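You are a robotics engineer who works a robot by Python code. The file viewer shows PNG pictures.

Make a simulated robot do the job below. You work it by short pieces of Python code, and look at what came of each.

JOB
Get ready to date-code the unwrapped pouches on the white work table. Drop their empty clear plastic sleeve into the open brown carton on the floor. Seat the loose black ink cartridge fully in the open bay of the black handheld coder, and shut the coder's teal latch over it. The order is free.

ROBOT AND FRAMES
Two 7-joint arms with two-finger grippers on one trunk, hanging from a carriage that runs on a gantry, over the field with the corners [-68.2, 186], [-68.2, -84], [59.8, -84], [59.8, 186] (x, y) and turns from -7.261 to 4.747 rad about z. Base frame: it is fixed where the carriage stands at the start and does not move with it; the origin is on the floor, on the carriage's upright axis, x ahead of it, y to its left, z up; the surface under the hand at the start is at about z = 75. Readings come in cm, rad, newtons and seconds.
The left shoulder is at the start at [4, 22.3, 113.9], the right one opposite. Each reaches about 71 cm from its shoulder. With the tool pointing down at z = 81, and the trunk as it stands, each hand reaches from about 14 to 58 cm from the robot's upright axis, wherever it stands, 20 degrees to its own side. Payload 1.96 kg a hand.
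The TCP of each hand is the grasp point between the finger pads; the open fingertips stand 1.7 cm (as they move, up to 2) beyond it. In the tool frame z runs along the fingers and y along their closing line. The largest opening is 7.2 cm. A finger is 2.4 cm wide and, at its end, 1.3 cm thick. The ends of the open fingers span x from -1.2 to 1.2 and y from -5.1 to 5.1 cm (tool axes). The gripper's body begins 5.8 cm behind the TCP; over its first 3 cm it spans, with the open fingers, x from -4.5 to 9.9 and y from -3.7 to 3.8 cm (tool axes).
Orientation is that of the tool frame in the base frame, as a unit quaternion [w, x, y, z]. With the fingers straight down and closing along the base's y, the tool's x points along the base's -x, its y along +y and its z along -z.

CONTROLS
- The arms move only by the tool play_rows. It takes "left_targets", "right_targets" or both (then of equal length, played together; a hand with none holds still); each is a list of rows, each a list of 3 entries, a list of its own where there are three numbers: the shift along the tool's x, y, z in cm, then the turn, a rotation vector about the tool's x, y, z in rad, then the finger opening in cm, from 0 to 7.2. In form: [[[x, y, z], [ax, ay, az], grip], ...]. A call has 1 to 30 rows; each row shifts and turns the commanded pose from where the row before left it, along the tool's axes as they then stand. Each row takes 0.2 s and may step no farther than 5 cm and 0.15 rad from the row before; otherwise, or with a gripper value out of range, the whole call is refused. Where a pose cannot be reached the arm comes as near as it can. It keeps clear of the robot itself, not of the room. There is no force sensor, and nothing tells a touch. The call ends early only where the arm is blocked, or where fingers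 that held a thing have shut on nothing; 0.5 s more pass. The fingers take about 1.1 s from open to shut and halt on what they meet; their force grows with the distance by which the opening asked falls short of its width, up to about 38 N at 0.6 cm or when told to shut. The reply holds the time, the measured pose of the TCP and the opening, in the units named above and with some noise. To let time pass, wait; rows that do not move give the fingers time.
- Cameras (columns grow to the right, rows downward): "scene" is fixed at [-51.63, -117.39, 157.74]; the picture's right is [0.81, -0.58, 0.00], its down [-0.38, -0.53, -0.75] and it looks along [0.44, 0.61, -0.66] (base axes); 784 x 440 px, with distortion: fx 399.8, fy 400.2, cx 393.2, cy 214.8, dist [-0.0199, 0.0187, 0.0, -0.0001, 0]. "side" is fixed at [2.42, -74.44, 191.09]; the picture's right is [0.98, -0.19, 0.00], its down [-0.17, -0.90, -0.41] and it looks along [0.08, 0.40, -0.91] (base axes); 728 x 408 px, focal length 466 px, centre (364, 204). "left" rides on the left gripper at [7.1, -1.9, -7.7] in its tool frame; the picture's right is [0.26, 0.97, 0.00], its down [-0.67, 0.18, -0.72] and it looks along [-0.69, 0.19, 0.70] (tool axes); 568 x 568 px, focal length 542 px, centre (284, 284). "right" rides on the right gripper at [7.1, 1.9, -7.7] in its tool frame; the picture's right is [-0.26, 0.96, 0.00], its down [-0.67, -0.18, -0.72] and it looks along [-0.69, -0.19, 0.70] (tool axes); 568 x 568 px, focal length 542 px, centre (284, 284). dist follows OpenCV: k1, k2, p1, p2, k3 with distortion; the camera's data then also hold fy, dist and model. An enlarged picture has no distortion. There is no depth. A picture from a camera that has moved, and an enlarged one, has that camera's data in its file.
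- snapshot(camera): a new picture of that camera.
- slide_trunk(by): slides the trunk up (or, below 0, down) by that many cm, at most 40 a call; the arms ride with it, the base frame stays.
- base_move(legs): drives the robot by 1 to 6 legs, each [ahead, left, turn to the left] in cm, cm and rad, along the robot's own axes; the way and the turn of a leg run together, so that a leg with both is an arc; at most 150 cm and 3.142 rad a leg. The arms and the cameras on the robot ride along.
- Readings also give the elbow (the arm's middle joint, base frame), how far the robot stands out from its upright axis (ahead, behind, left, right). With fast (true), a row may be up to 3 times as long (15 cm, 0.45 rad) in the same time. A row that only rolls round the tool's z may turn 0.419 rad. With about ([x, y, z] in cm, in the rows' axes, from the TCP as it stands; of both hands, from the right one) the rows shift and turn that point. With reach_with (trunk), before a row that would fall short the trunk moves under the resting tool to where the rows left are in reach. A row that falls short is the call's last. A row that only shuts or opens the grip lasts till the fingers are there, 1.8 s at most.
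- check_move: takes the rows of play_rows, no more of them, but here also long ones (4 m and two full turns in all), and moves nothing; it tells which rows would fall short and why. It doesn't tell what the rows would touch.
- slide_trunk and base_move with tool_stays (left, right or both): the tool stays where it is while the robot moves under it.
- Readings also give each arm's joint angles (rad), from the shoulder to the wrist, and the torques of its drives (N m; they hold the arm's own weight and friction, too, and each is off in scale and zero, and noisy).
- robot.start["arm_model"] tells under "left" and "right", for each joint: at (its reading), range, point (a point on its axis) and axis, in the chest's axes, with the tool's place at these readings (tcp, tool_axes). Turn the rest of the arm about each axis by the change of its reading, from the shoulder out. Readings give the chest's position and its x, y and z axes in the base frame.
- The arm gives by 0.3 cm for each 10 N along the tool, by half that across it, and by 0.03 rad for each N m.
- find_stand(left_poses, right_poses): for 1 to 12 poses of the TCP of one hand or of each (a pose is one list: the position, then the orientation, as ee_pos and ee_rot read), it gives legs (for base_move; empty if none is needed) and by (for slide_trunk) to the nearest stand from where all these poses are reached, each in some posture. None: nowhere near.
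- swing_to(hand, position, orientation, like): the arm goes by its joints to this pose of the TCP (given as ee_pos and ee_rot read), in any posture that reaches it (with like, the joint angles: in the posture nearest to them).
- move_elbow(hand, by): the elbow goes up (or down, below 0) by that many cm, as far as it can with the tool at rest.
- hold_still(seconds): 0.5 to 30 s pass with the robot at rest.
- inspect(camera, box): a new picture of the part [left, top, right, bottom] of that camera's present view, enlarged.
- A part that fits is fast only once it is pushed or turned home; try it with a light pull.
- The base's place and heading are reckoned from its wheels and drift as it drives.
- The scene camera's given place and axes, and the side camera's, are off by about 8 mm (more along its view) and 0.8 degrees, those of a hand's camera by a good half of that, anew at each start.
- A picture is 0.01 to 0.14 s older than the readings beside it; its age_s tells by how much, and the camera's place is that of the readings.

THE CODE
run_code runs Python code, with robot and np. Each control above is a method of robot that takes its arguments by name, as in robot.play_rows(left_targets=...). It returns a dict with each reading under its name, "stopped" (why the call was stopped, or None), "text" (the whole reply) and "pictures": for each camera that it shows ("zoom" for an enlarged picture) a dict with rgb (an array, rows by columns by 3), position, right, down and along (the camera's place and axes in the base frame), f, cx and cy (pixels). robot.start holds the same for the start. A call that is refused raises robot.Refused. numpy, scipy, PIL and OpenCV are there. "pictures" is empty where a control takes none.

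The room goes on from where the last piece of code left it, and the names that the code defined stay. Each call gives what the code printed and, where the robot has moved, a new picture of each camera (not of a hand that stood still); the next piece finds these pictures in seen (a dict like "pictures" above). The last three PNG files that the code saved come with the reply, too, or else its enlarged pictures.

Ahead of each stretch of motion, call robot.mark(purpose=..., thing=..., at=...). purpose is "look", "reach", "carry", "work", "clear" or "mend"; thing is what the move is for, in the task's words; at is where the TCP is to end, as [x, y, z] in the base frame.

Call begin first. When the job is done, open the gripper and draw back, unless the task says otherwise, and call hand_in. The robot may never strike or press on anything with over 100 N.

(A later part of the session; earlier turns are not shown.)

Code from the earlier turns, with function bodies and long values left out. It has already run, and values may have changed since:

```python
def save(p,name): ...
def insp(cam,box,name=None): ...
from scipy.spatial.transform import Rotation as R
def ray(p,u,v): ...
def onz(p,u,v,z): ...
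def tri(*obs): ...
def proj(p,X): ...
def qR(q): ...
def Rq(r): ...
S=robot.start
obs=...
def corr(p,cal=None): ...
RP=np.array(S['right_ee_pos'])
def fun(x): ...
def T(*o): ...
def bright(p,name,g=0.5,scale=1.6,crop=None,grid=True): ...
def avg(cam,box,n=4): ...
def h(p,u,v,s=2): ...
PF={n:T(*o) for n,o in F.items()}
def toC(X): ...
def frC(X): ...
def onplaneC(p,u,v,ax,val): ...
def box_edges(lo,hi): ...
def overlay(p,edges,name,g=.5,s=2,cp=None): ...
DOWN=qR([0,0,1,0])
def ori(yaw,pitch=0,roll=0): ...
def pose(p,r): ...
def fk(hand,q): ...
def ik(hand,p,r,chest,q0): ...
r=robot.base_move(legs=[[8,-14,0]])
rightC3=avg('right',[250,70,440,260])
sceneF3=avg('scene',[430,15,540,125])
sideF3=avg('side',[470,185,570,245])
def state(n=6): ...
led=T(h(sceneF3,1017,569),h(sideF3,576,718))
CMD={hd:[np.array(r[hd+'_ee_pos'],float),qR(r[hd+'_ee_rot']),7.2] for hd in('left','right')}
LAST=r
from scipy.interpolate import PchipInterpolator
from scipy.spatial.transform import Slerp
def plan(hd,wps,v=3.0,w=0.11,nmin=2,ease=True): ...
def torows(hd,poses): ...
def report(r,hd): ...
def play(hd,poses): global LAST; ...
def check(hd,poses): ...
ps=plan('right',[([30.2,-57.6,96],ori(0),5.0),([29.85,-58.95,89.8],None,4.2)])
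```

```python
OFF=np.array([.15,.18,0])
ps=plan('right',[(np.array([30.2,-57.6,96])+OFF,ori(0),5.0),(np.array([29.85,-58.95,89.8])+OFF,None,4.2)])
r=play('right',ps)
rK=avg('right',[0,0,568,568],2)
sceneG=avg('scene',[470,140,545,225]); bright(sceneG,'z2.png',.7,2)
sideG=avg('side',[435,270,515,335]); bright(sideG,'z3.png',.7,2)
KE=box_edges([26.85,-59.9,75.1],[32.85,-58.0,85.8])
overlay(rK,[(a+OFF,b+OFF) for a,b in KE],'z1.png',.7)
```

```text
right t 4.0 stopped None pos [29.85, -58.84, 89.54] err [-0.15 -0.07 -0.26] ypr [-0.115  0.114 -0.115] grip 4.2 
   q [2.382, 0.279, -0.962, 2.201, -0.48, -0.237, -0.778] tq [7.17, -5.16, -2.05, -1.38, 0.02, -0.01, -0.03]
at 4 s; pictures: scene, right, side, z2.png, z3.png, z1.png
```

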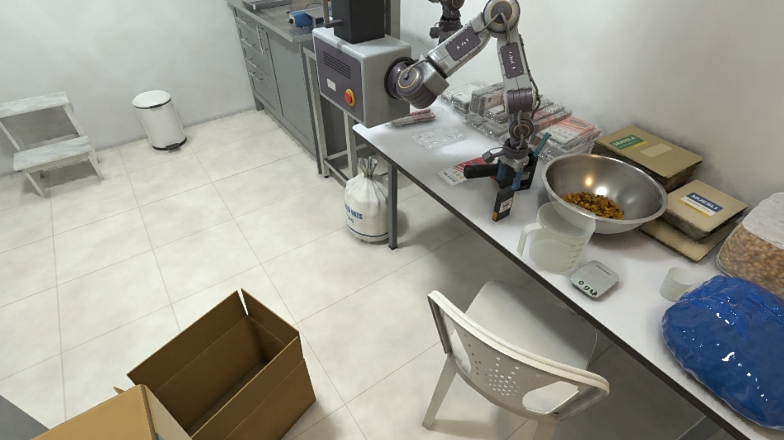

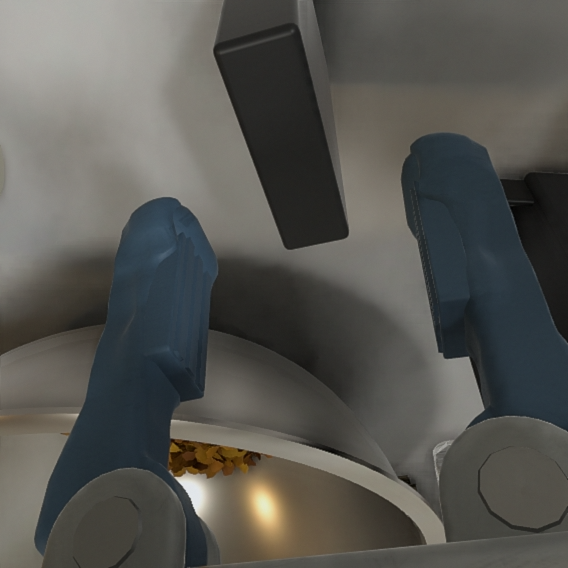

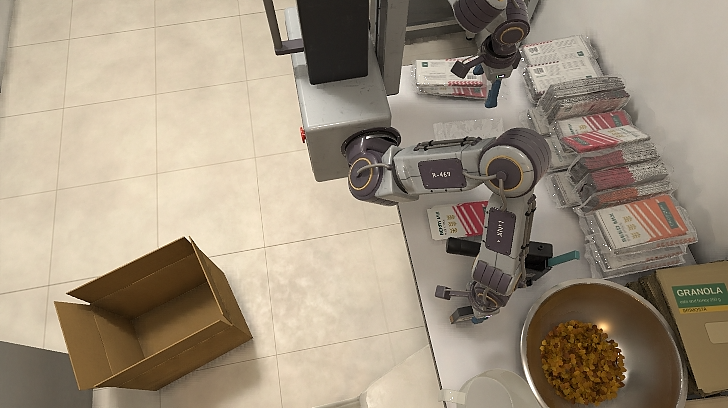

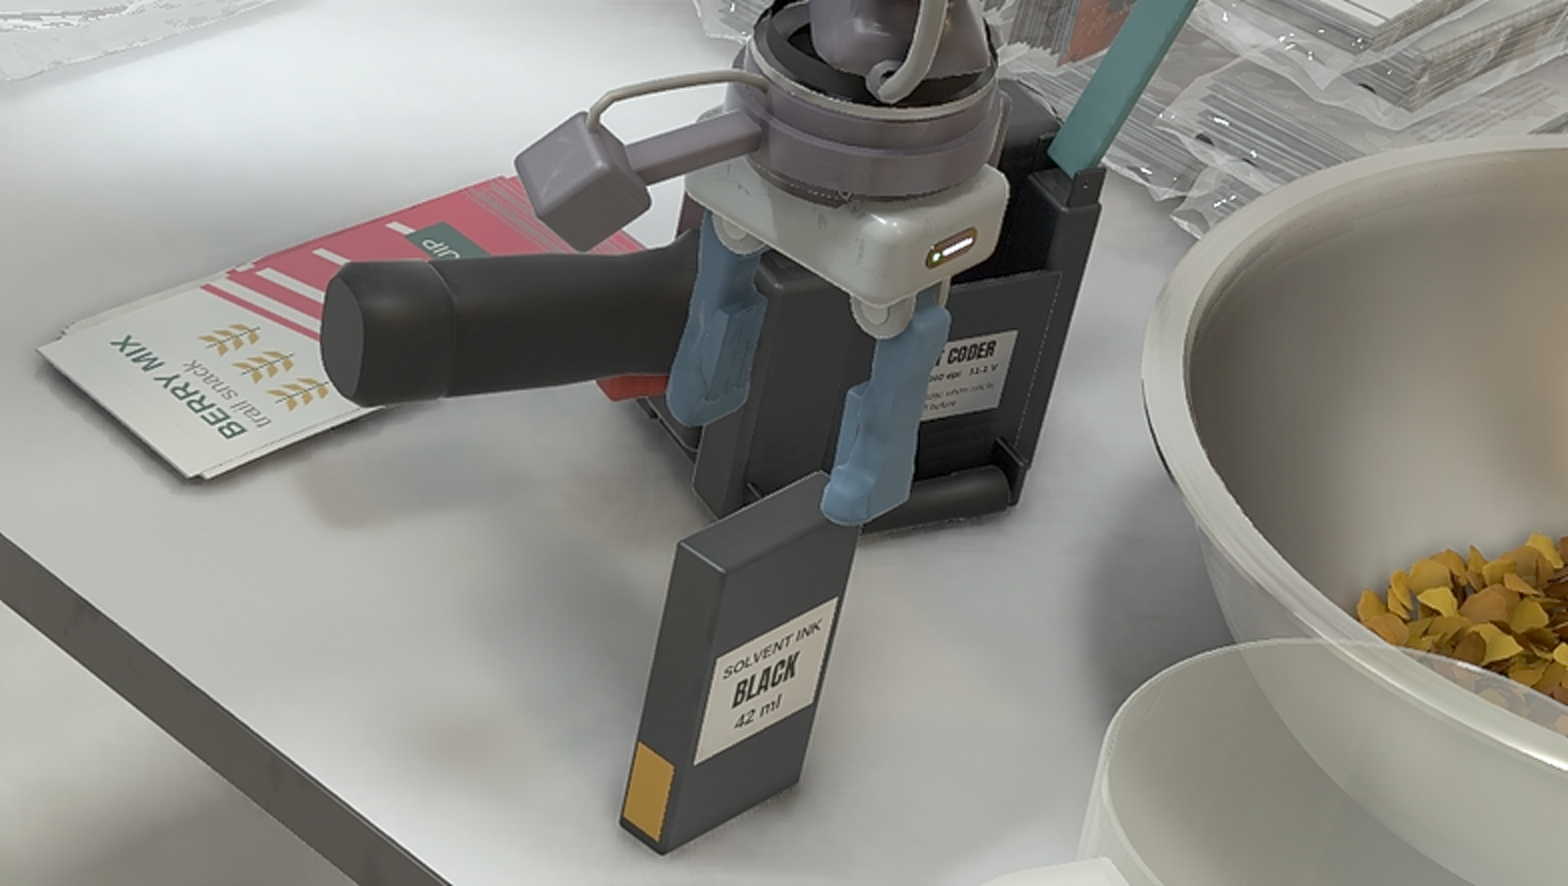

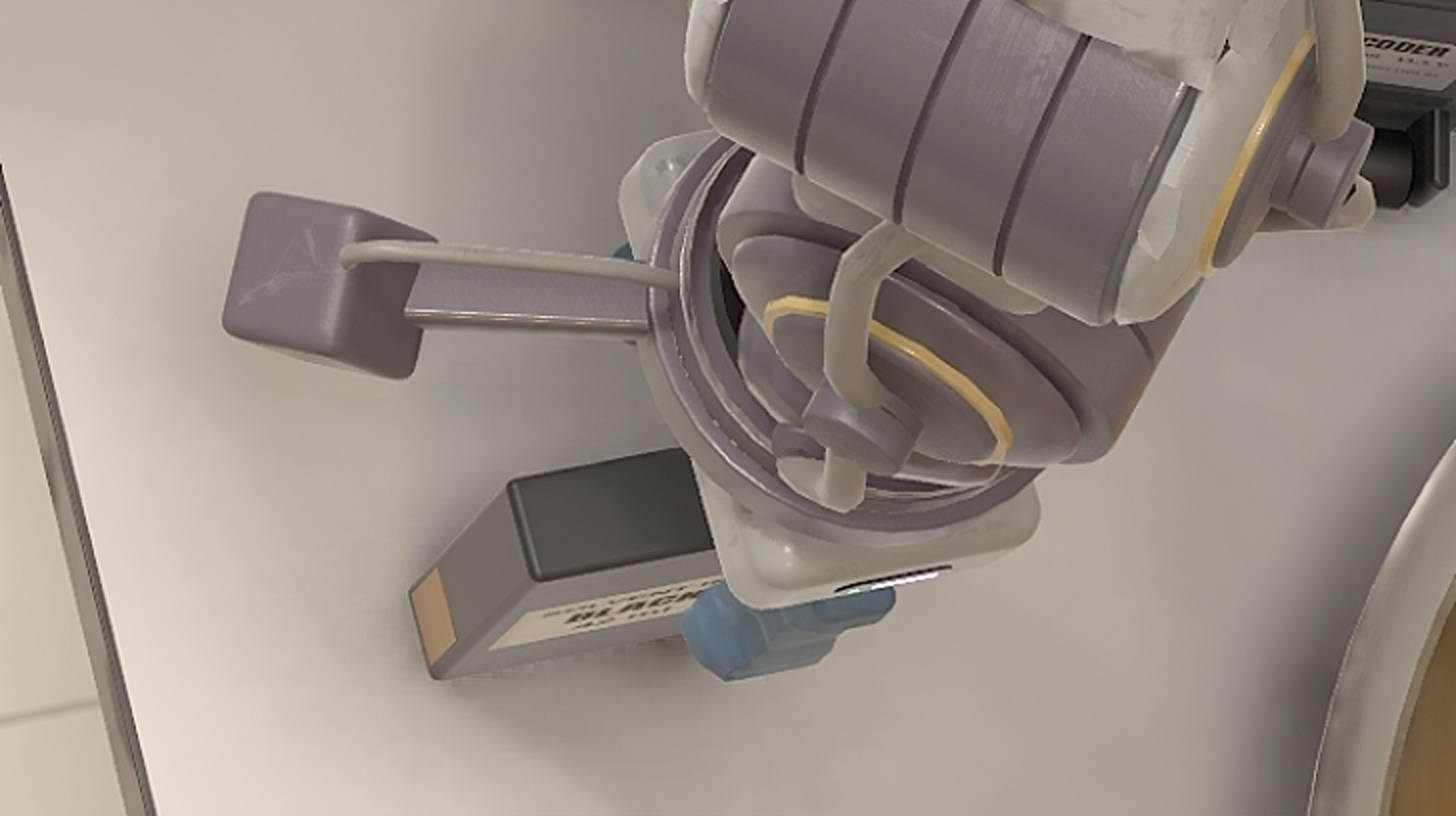

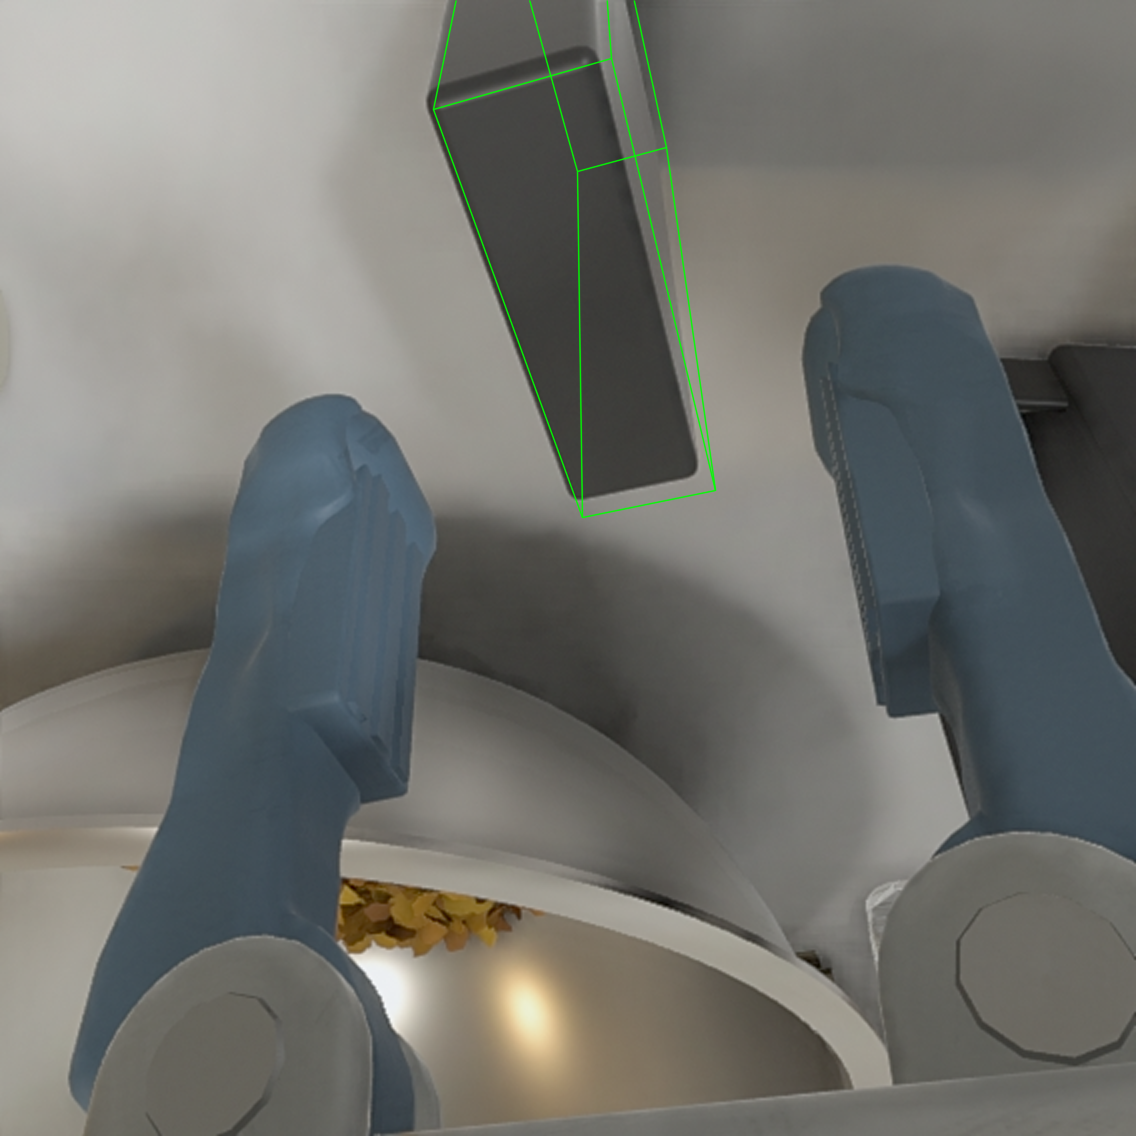

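```python
def camtool(hd):
    s=1 if hd=='right' else -1
    p=S['pictures'][hd];Rt=qR(S[hd+'_ee_rot'])
    return Rt.inv().apply(p['position']-np.array(S[hd+'_ee_pos'])),Rt.inv()*R.from_matrix(np.array([p['right'],p['down'],p['along']]).T)
print(camtool('right')[0],camtool('left')[0])
def tcp(hd,n=8):
    t,rc=camtool(hd);P=[];Q=[]
    for i in range(n):
        p=robot.snapshot(camera=hd)['pictures'][hd]
        Rt=R.from_matrix(np.array([p['right'],p['down'],p['along']]).T)*rc.inv()
        P.append(p['position']-Rt.apply(t));Q.append(Rt)
    Rm=R.concatenate(Q).mean()
    print('tcp',np.mean(P,0),'sd',np.std(P,0),'ypr',(Rm*DOWN.inv()).as_euler('ZYX',degrees=True))
    return np.mean(P,0),Rm
tp,tr=tcp('right')
led=T(h(sceneG,936,258),h(sideG,853,591));print(led,tr.inv().apply(led[0]-tp))
for uv in[(427,95),(596,44),(700,474),(573,501)]: print(onz(corr(rK),uv[0]/2,uv[1]/2,85.75),onz(rK,uv[0]/2,uv[1]/2,85.75))
```

```text
[ 7.17  2.12 -7.89] [ 7.116 -1.938 -7.874]
tcp [ 29.77  -59.012  89.471] sd [0. 0. 0.] ypr [-0.118  0.042  0.089]
(array([ 29.271, -62.467,  96.82 ]), array([0.013, 0.013])) [ 0.497 -3.444 -7.353]
[ 26.869 -59.738  85.75 ] [ 26.756 -59.57   85.75 ]
[ 26.846 -57.931  85.75 ] [ 26.724 -57.715  85.75 ]
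[ 32.696 -57.964  85.75 ] [ 32.728 -57.719  85.75 ]
[ 32.711 -59.774  85.75 ] [ 32.753 -59.578  85.75 ]
at 4 s; pictures: none, as the robot has not moved
```

```python
def camtool(hd):
    s=1 if hd=='right' else -1
    p=S['pictures'][hd];Rt=qR(S[hd+'_ee_rot'])
    return np.array([7.1,1.9*s,-7.7]),Rt.inv()*R.from_matrix(np.array([p['right'],p['down'],p['along']]).T)
G=CMD['right'][0]+[0,0,-4.0]
robot.mark(purpose='reach',thing='black ink cartridge',at=[float(t) for t in G])
ps=plan('right',[(G,None,3.2)],v=1.5)
ps+=[(G,ps[-1][1],0.0)]
r=play('right',ps)
rK2=avg('right',[0,0,568,568],2);bright(rK2,'z1.png',.7,2)
sceneG2=avg('scene',[470,140,545,225]); bright(sceneG2,'z2.png',.7,2)
sideG2=avg('side',[435,270,515,335])
```

```text
right t 5.8 stopped None pos [29.93, -58.96, 85.72] err [-0.07 -0.19 -0.08] ypr [0.    0.115 0.   ] grip 1.87 
   q [2.265, 0.368, -0.874, 2.145, -0.461, -0.14, -0.764] tq [7.51, -4.92, -2.11, -0.79, 0.07, -0.05, 0.02]
at 6 s; pictures: scene, right, side, z1.png, z2.png
```

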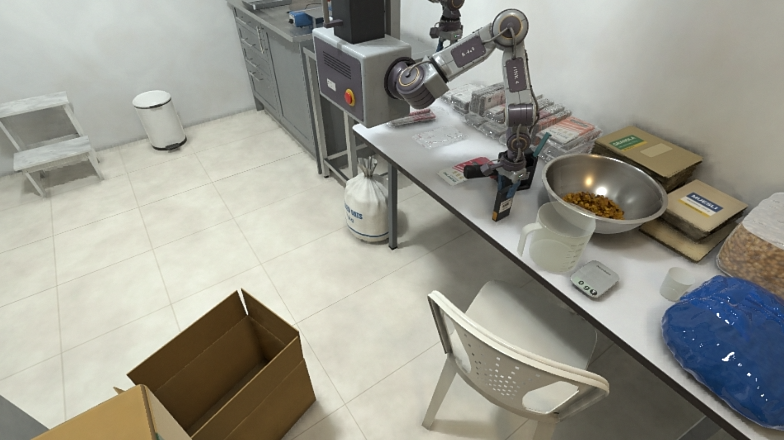

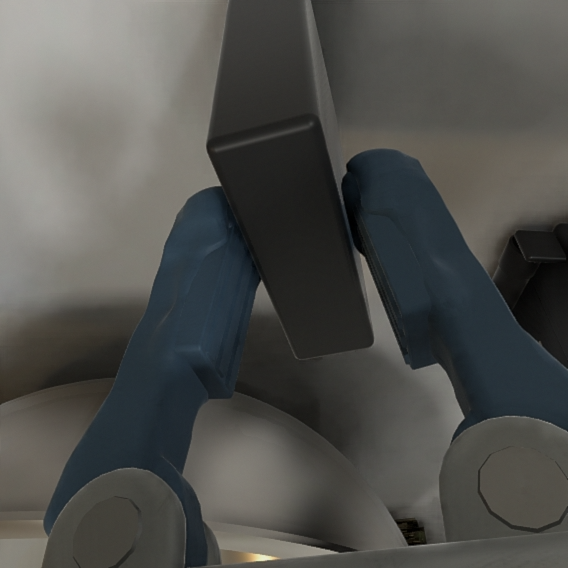

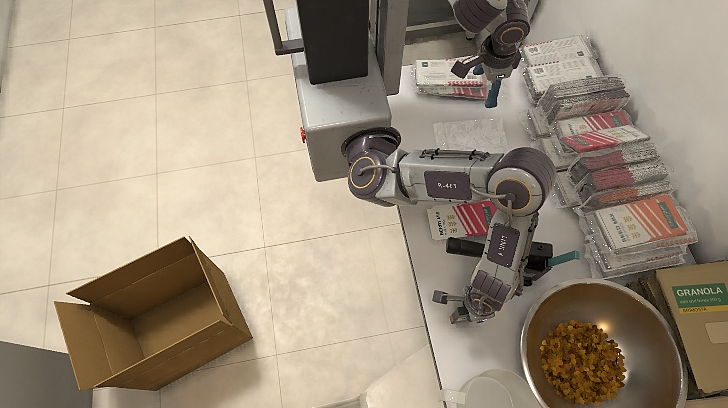

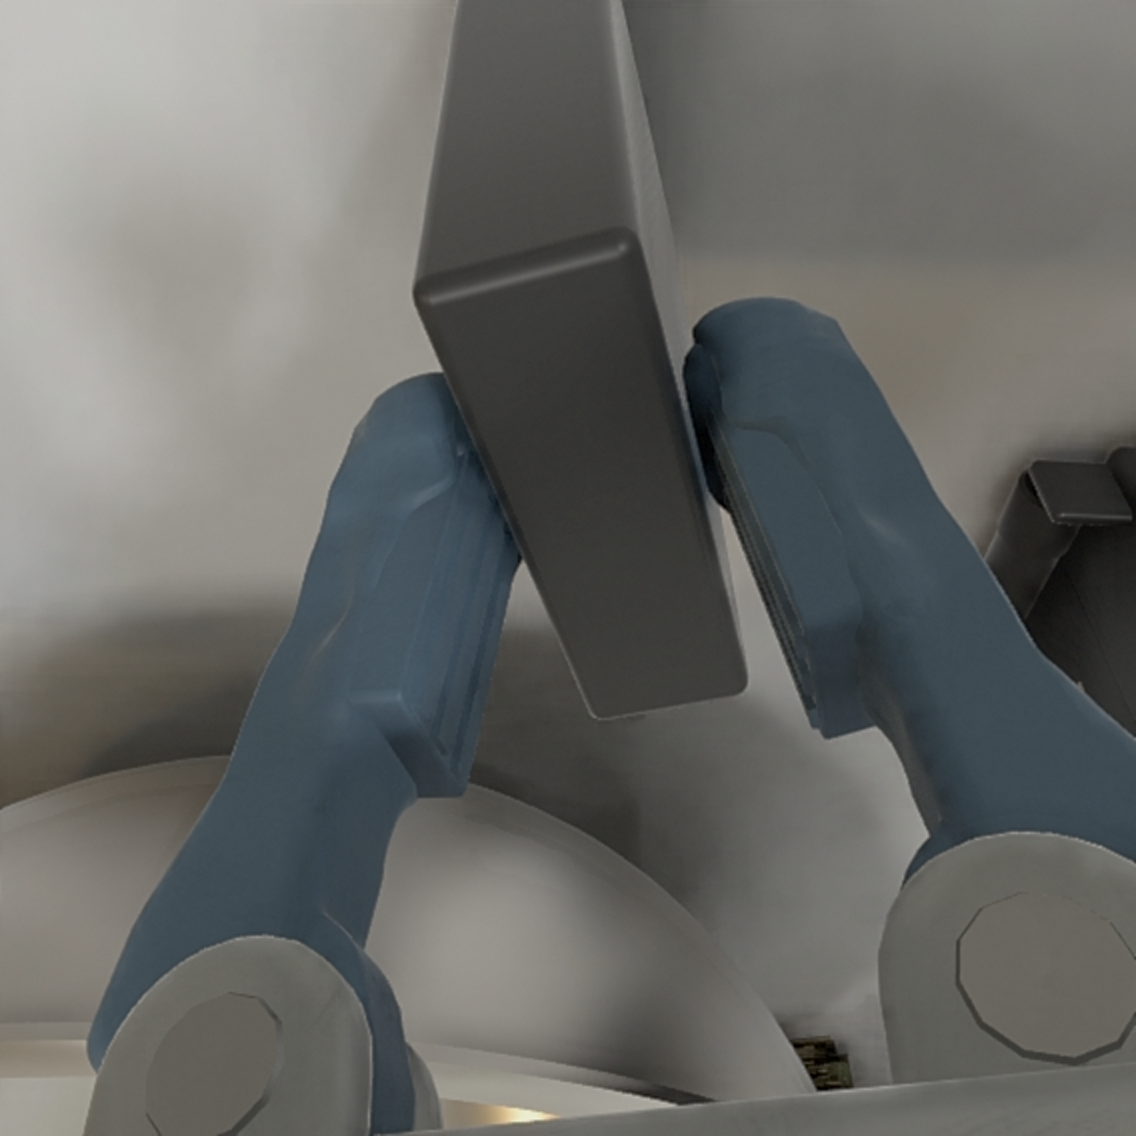

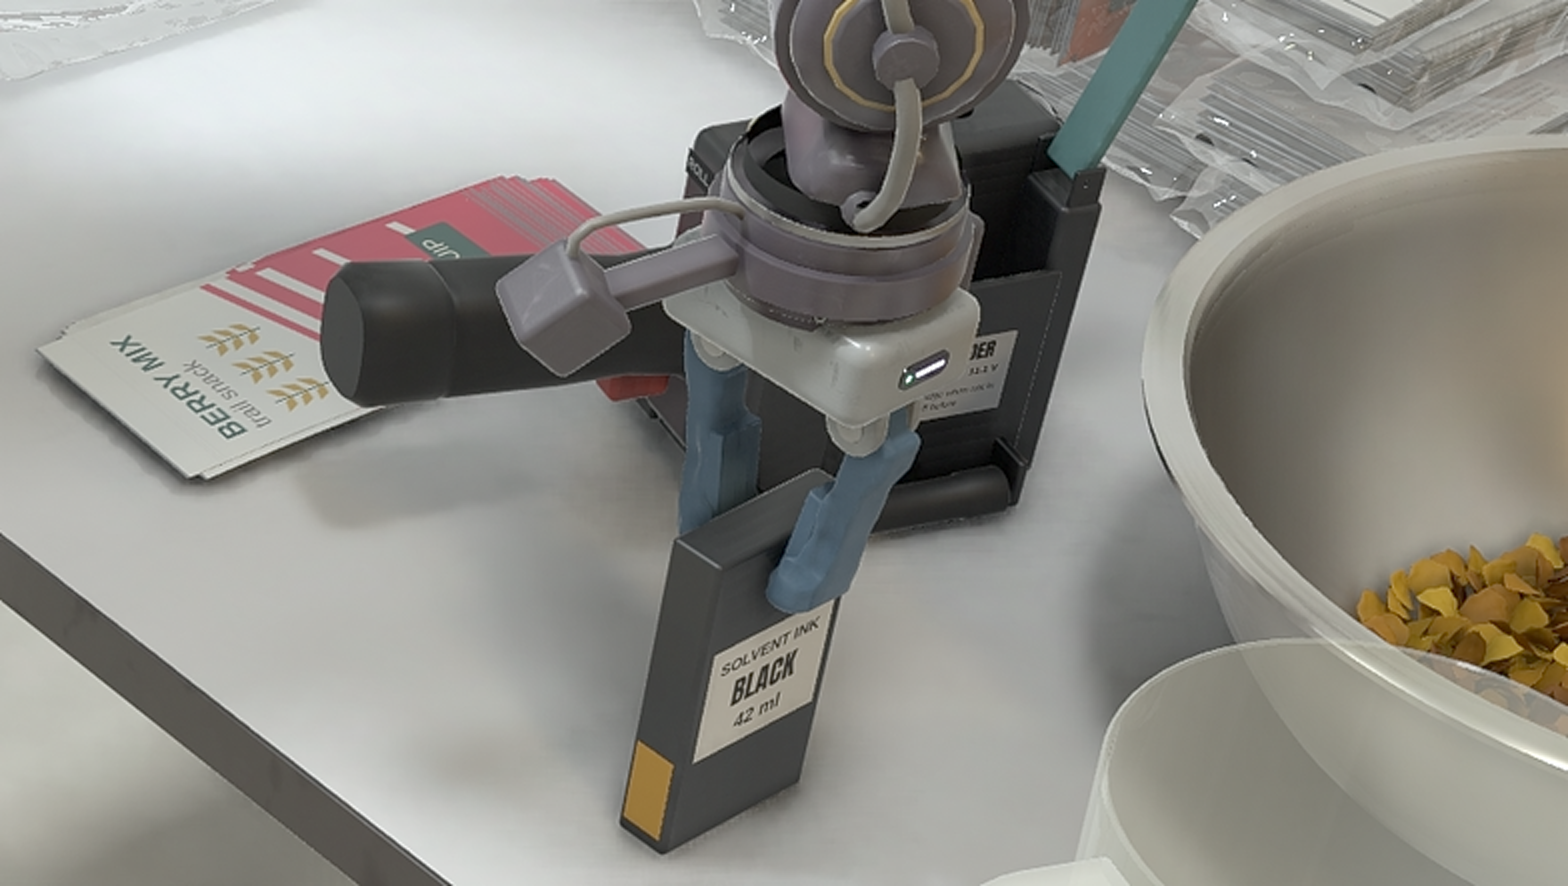

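```python
OFF=np.array([.15,.11,0])
def W(x,y,z): return frC([x,y,z])+OFF
RC=ori(-18.7)
robot.mark(purpose='carry',thing='black ink cartridge',at=[float(t) for t in W(1.68,-3.05,89.8)])
ps=plan('right',[(G+[0.2,0.1,6],ori(-1),None),(np.array([35.5,-56,99.5]),ori(-9),None),(W(0.6,-3.5,101),RC,None),(W(1.68,-3.05,98.6),RC,None)],v=2.5)
for p in ps: print(toC(p[0]))
r=play('right',ps)
rK3=avg('right',[0,0,568,568],2);bright(rK3,'z1.png',.55,2)
sceneG3=avg('scene',[485,95,570,180]); bright(sceneG3,'z2.png',.55,2)
sideG3=avg('side',[490,225,590,290]); bright(sideG3,'z3.png',.55,2)
```

```text
[-11.586 -16.059  86.819]
[-11.564 -16.037  88.201]
[-11.518 -15.99   89.845]
[-11.441 -15.913  91.632]
[-11.11  -15.579  93.623]
[-10.25  -14.71   95.844]
[ -9.016 -13.458  97.892]
[ -7.651 -12.068  99.286]
[ -6.253 -10.563  99.871]
[ -4.567  -8.587 100.317]
[ -2.822  -6.566 100.652]
[ -1.244  -4.882 100.871]
[  0.017  -3.768 100.979]
[  0.898  -3.264 100.912]
[ 1.45  -3.025 99.729]
[ 1.787 -2.898 98.6  ]
right t 9.5 stopped None pos [46.81, -50.62, 98.61] err [-0.082 -0.032  0.01 ] ypr [-18.887  -0.019  -0.113] grip 1.87 
   q [2.491, 0.019, -0.578, 1.801, -0.433, -0.717, 0.141] tq [10.81, -3.53, -1.5, -3.62, 0.05, 0.02, 0.02]
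at 9 s; pictures: scene, right, side, z1.png, z2.png, z3.png
```

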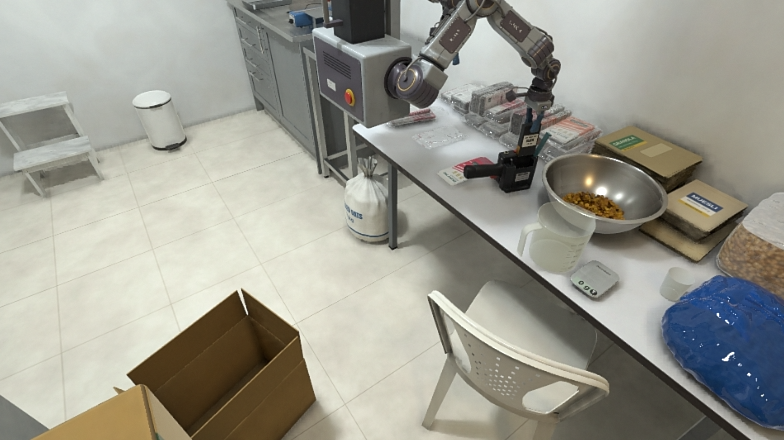

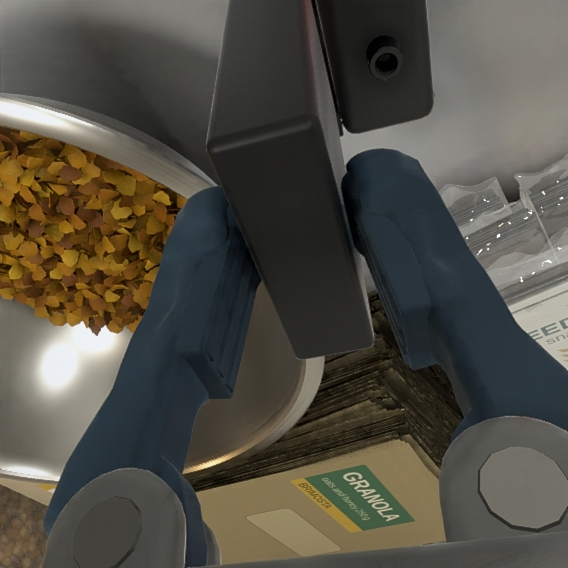

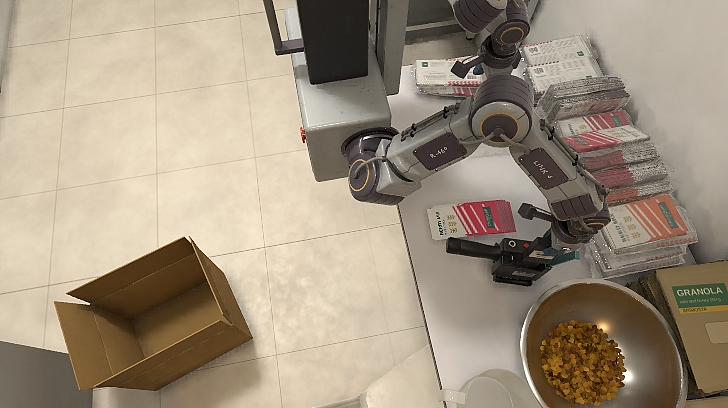

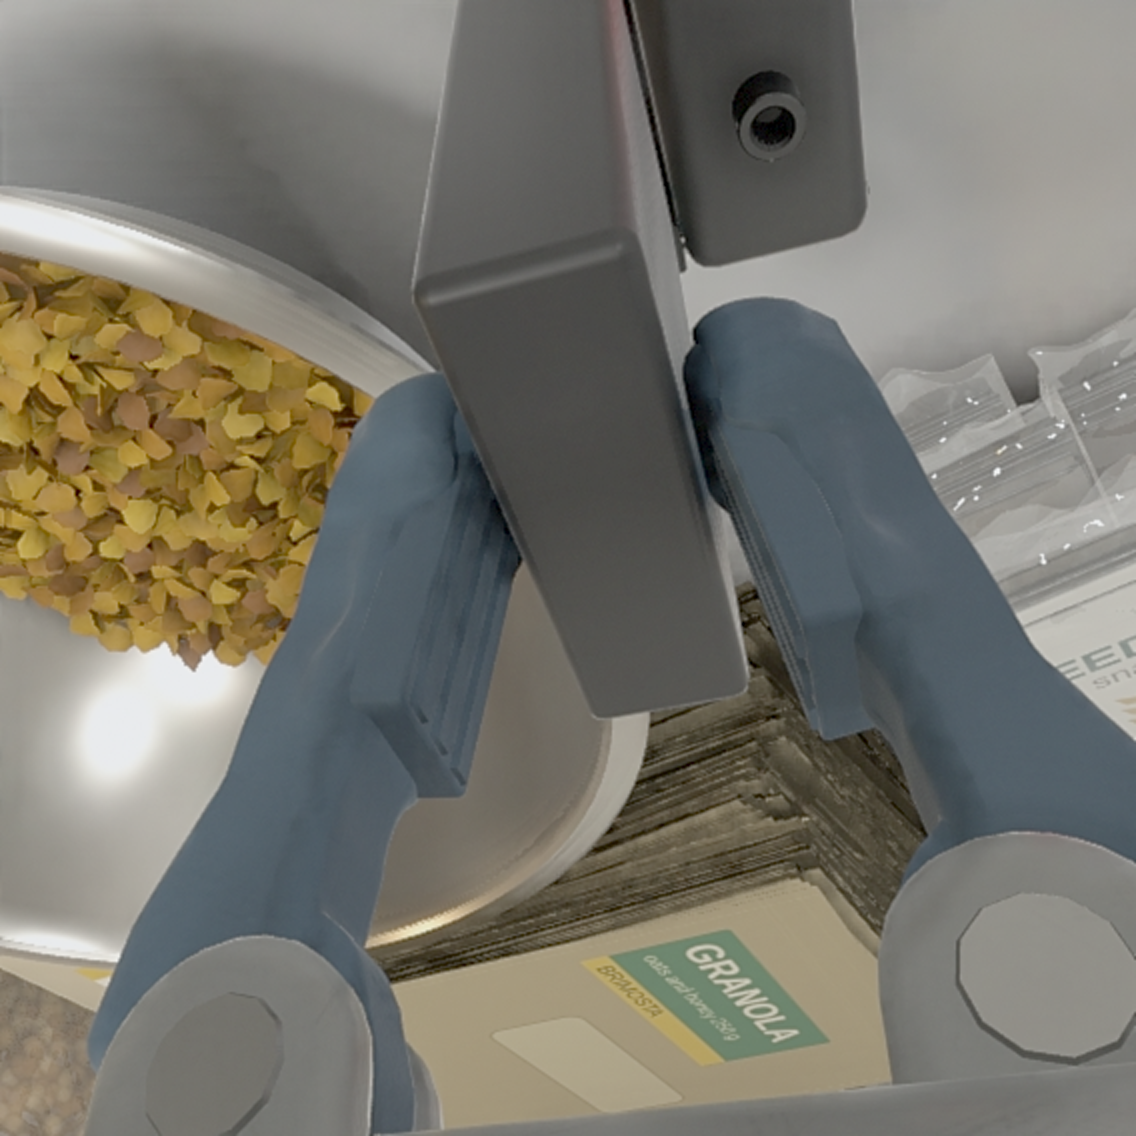

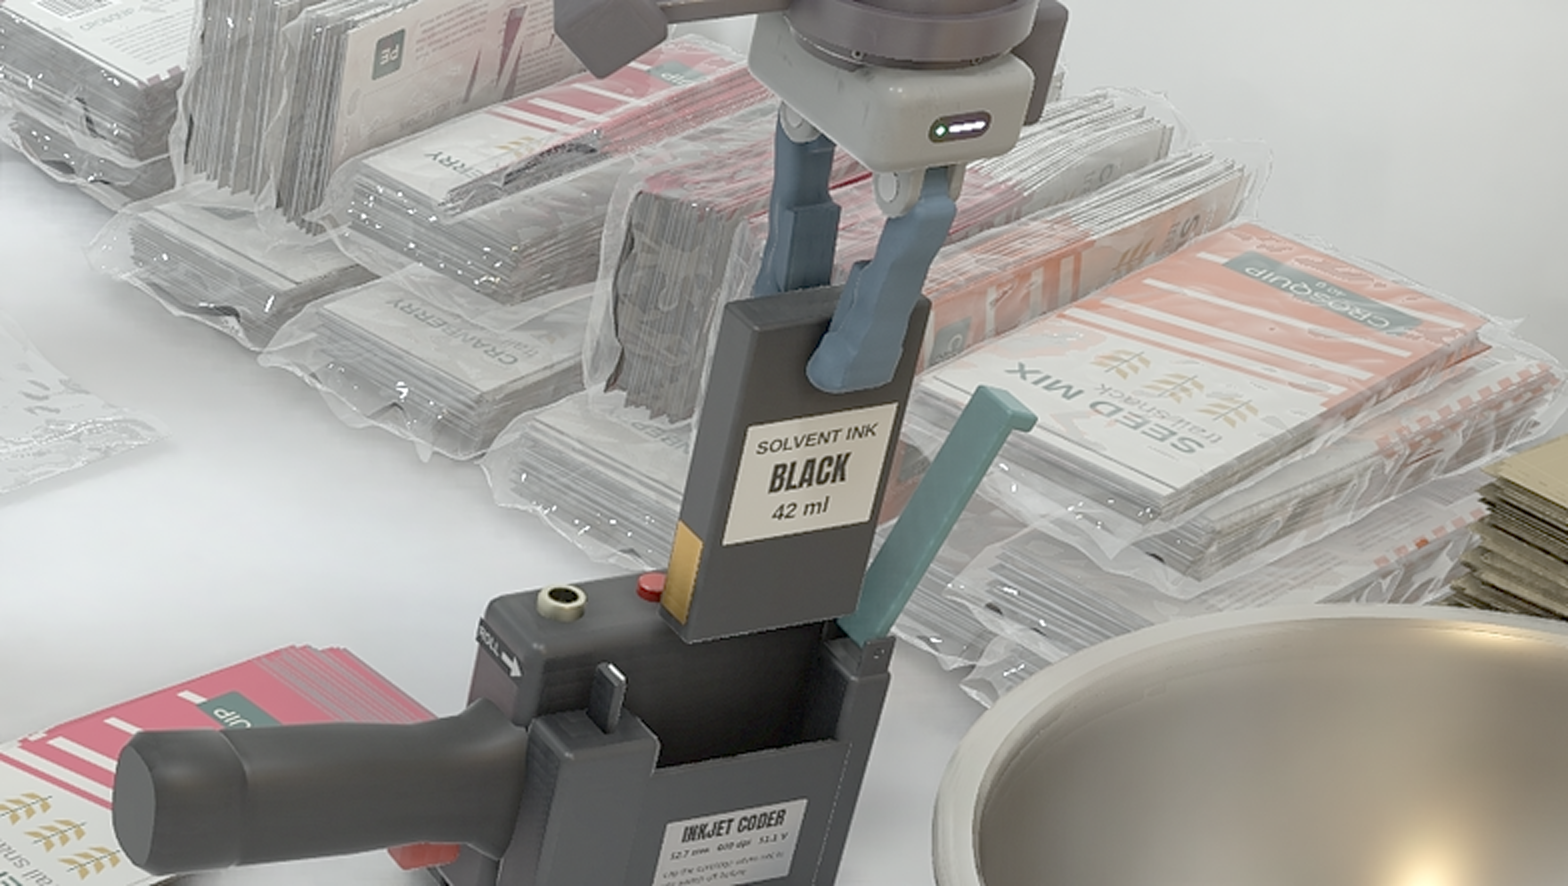

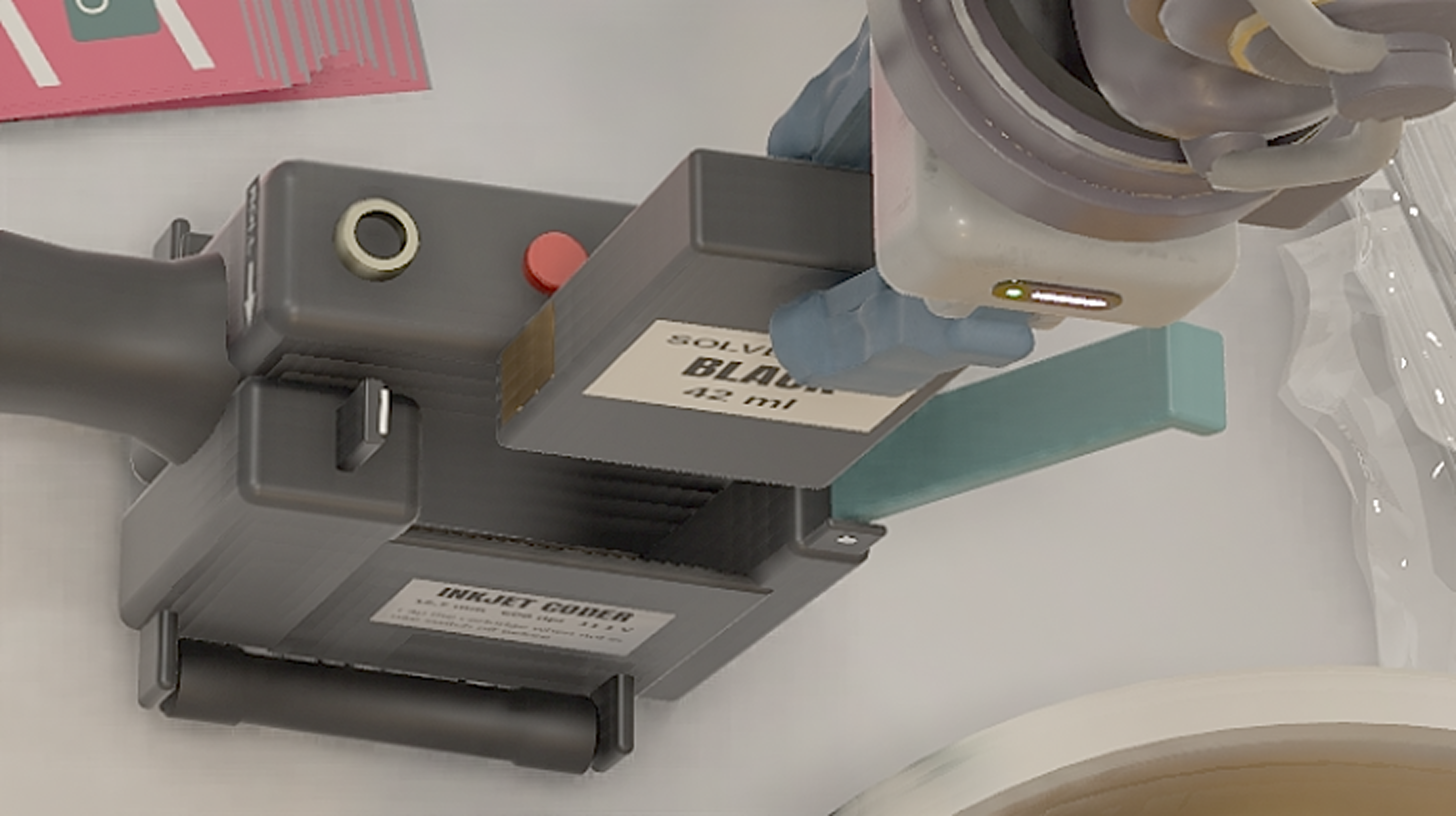

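```python
A3,B3=sideG3,sceneG3
for n,a,b in[('lab_tl',(655,319),(748,426)),('lab_bl',(582,394),(722,545)),('lab_br',(867,433),(868,520)),('bot_near',(499,447),(688,642)),('bot_far',(824,490),(853,612)),('top_near',(697,249),(752,331)),('top_near2',(695,150),(726,303)),('gold_t',(554,374),(702,542)),('gold_t2',(554,303),(681,520)),('gold_b',(502,424),(685,625)),('ring',(381,234),(563,595)),('clab_tl',(414,578),(666,825)),('clab_tr',(674,615),(807,799)),('led',(1014,293),(940,131))]:
    X,e=T(h(A3,*a),h(B3,*b));print(n,toC(X),e)
print(proj(corr(rK3),PF['sock'][0])*2)
print('finger tip',onplaneC(*h(B3,850,391),1,-4.6),onplaneC(*h(B3,850,391),1,-4.2),onplaneC(*h(B3,850,391),1,-5.0))
```

```text
lab_tl [-0.83  -3.831 95.403] [0.008 0.008]
lab_bl [-0.782 -3.89  91.349] [0.003 0.003]
lab_br [ 4.189 -3.932 91.399] [0.001 0.001]
bot_near [-1.202 -3.914 87.984] [0.004 0.004]
bot_far [ 4.609 -3.893 88.012] [0.042 0.042]
top_near [-1.215 -3.616 98.48 ] [0.065 0.065]
top_near2 [-1.187 -1.917 98.527] [0.01 0.01]
gold_t [-1.285 -3.588 91.365] [0.01 0.01]
gold_t2 [-1.277 -2.271 91.381] [0.007 0.007]
gold_b [-1.276 -3.64  88.448] [0.023 0.023]
ring [-3.312  0.019 87.708] [0.002 0.002]
clab_tl [-0.827 -4.497 81.437] [0.012 0.012]
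clab_tr [ 4.115 -4.583 81.53 ] [0.019 0.019]
led [  1.143  -6.532 105.783] [0.003 0.003]
[776.648 124.247]
finger tip [ 1.845 -4.6   96.555] [ 2.154 -4.2   96.293] [ 1.537 -5.    96.817]
at 9 s; pictures: none, as the robot has not moved
```

```python
ps=plan('right',[(W(1.67,-3.12,95),None,None),(W(1.67,-3.17,89.8),None,None)],v=1.2)
r=play('right',ps)
rK4=avg('right',[0,0,568,568],2);bright(rK4,'z1.png',.55,2)
B4=avg('scene',[490,125,560,195]); bright(B4,'z2.png',.55,2)
A4=avg('side',[485,232,585,292]); bright(A4,'z3.png',.55,2)
```

```text
right t 11.8 stopped None pos [46.71, -50.86, 89.9] err [-0.134 -0.161  0.1  ] ypr [-18.887  -0.019  -0.113] grip 1.87 
   q [2.255, 0.086, -0.518, 1.773, -0.389, -0.497, 0.126] tq [12.01, -2.75, -1.65, -2.95, 0.05, 0.04, 0.0]
at 12 s; pictures: scene, right, side, z1.png, z2.png, z3.png
```

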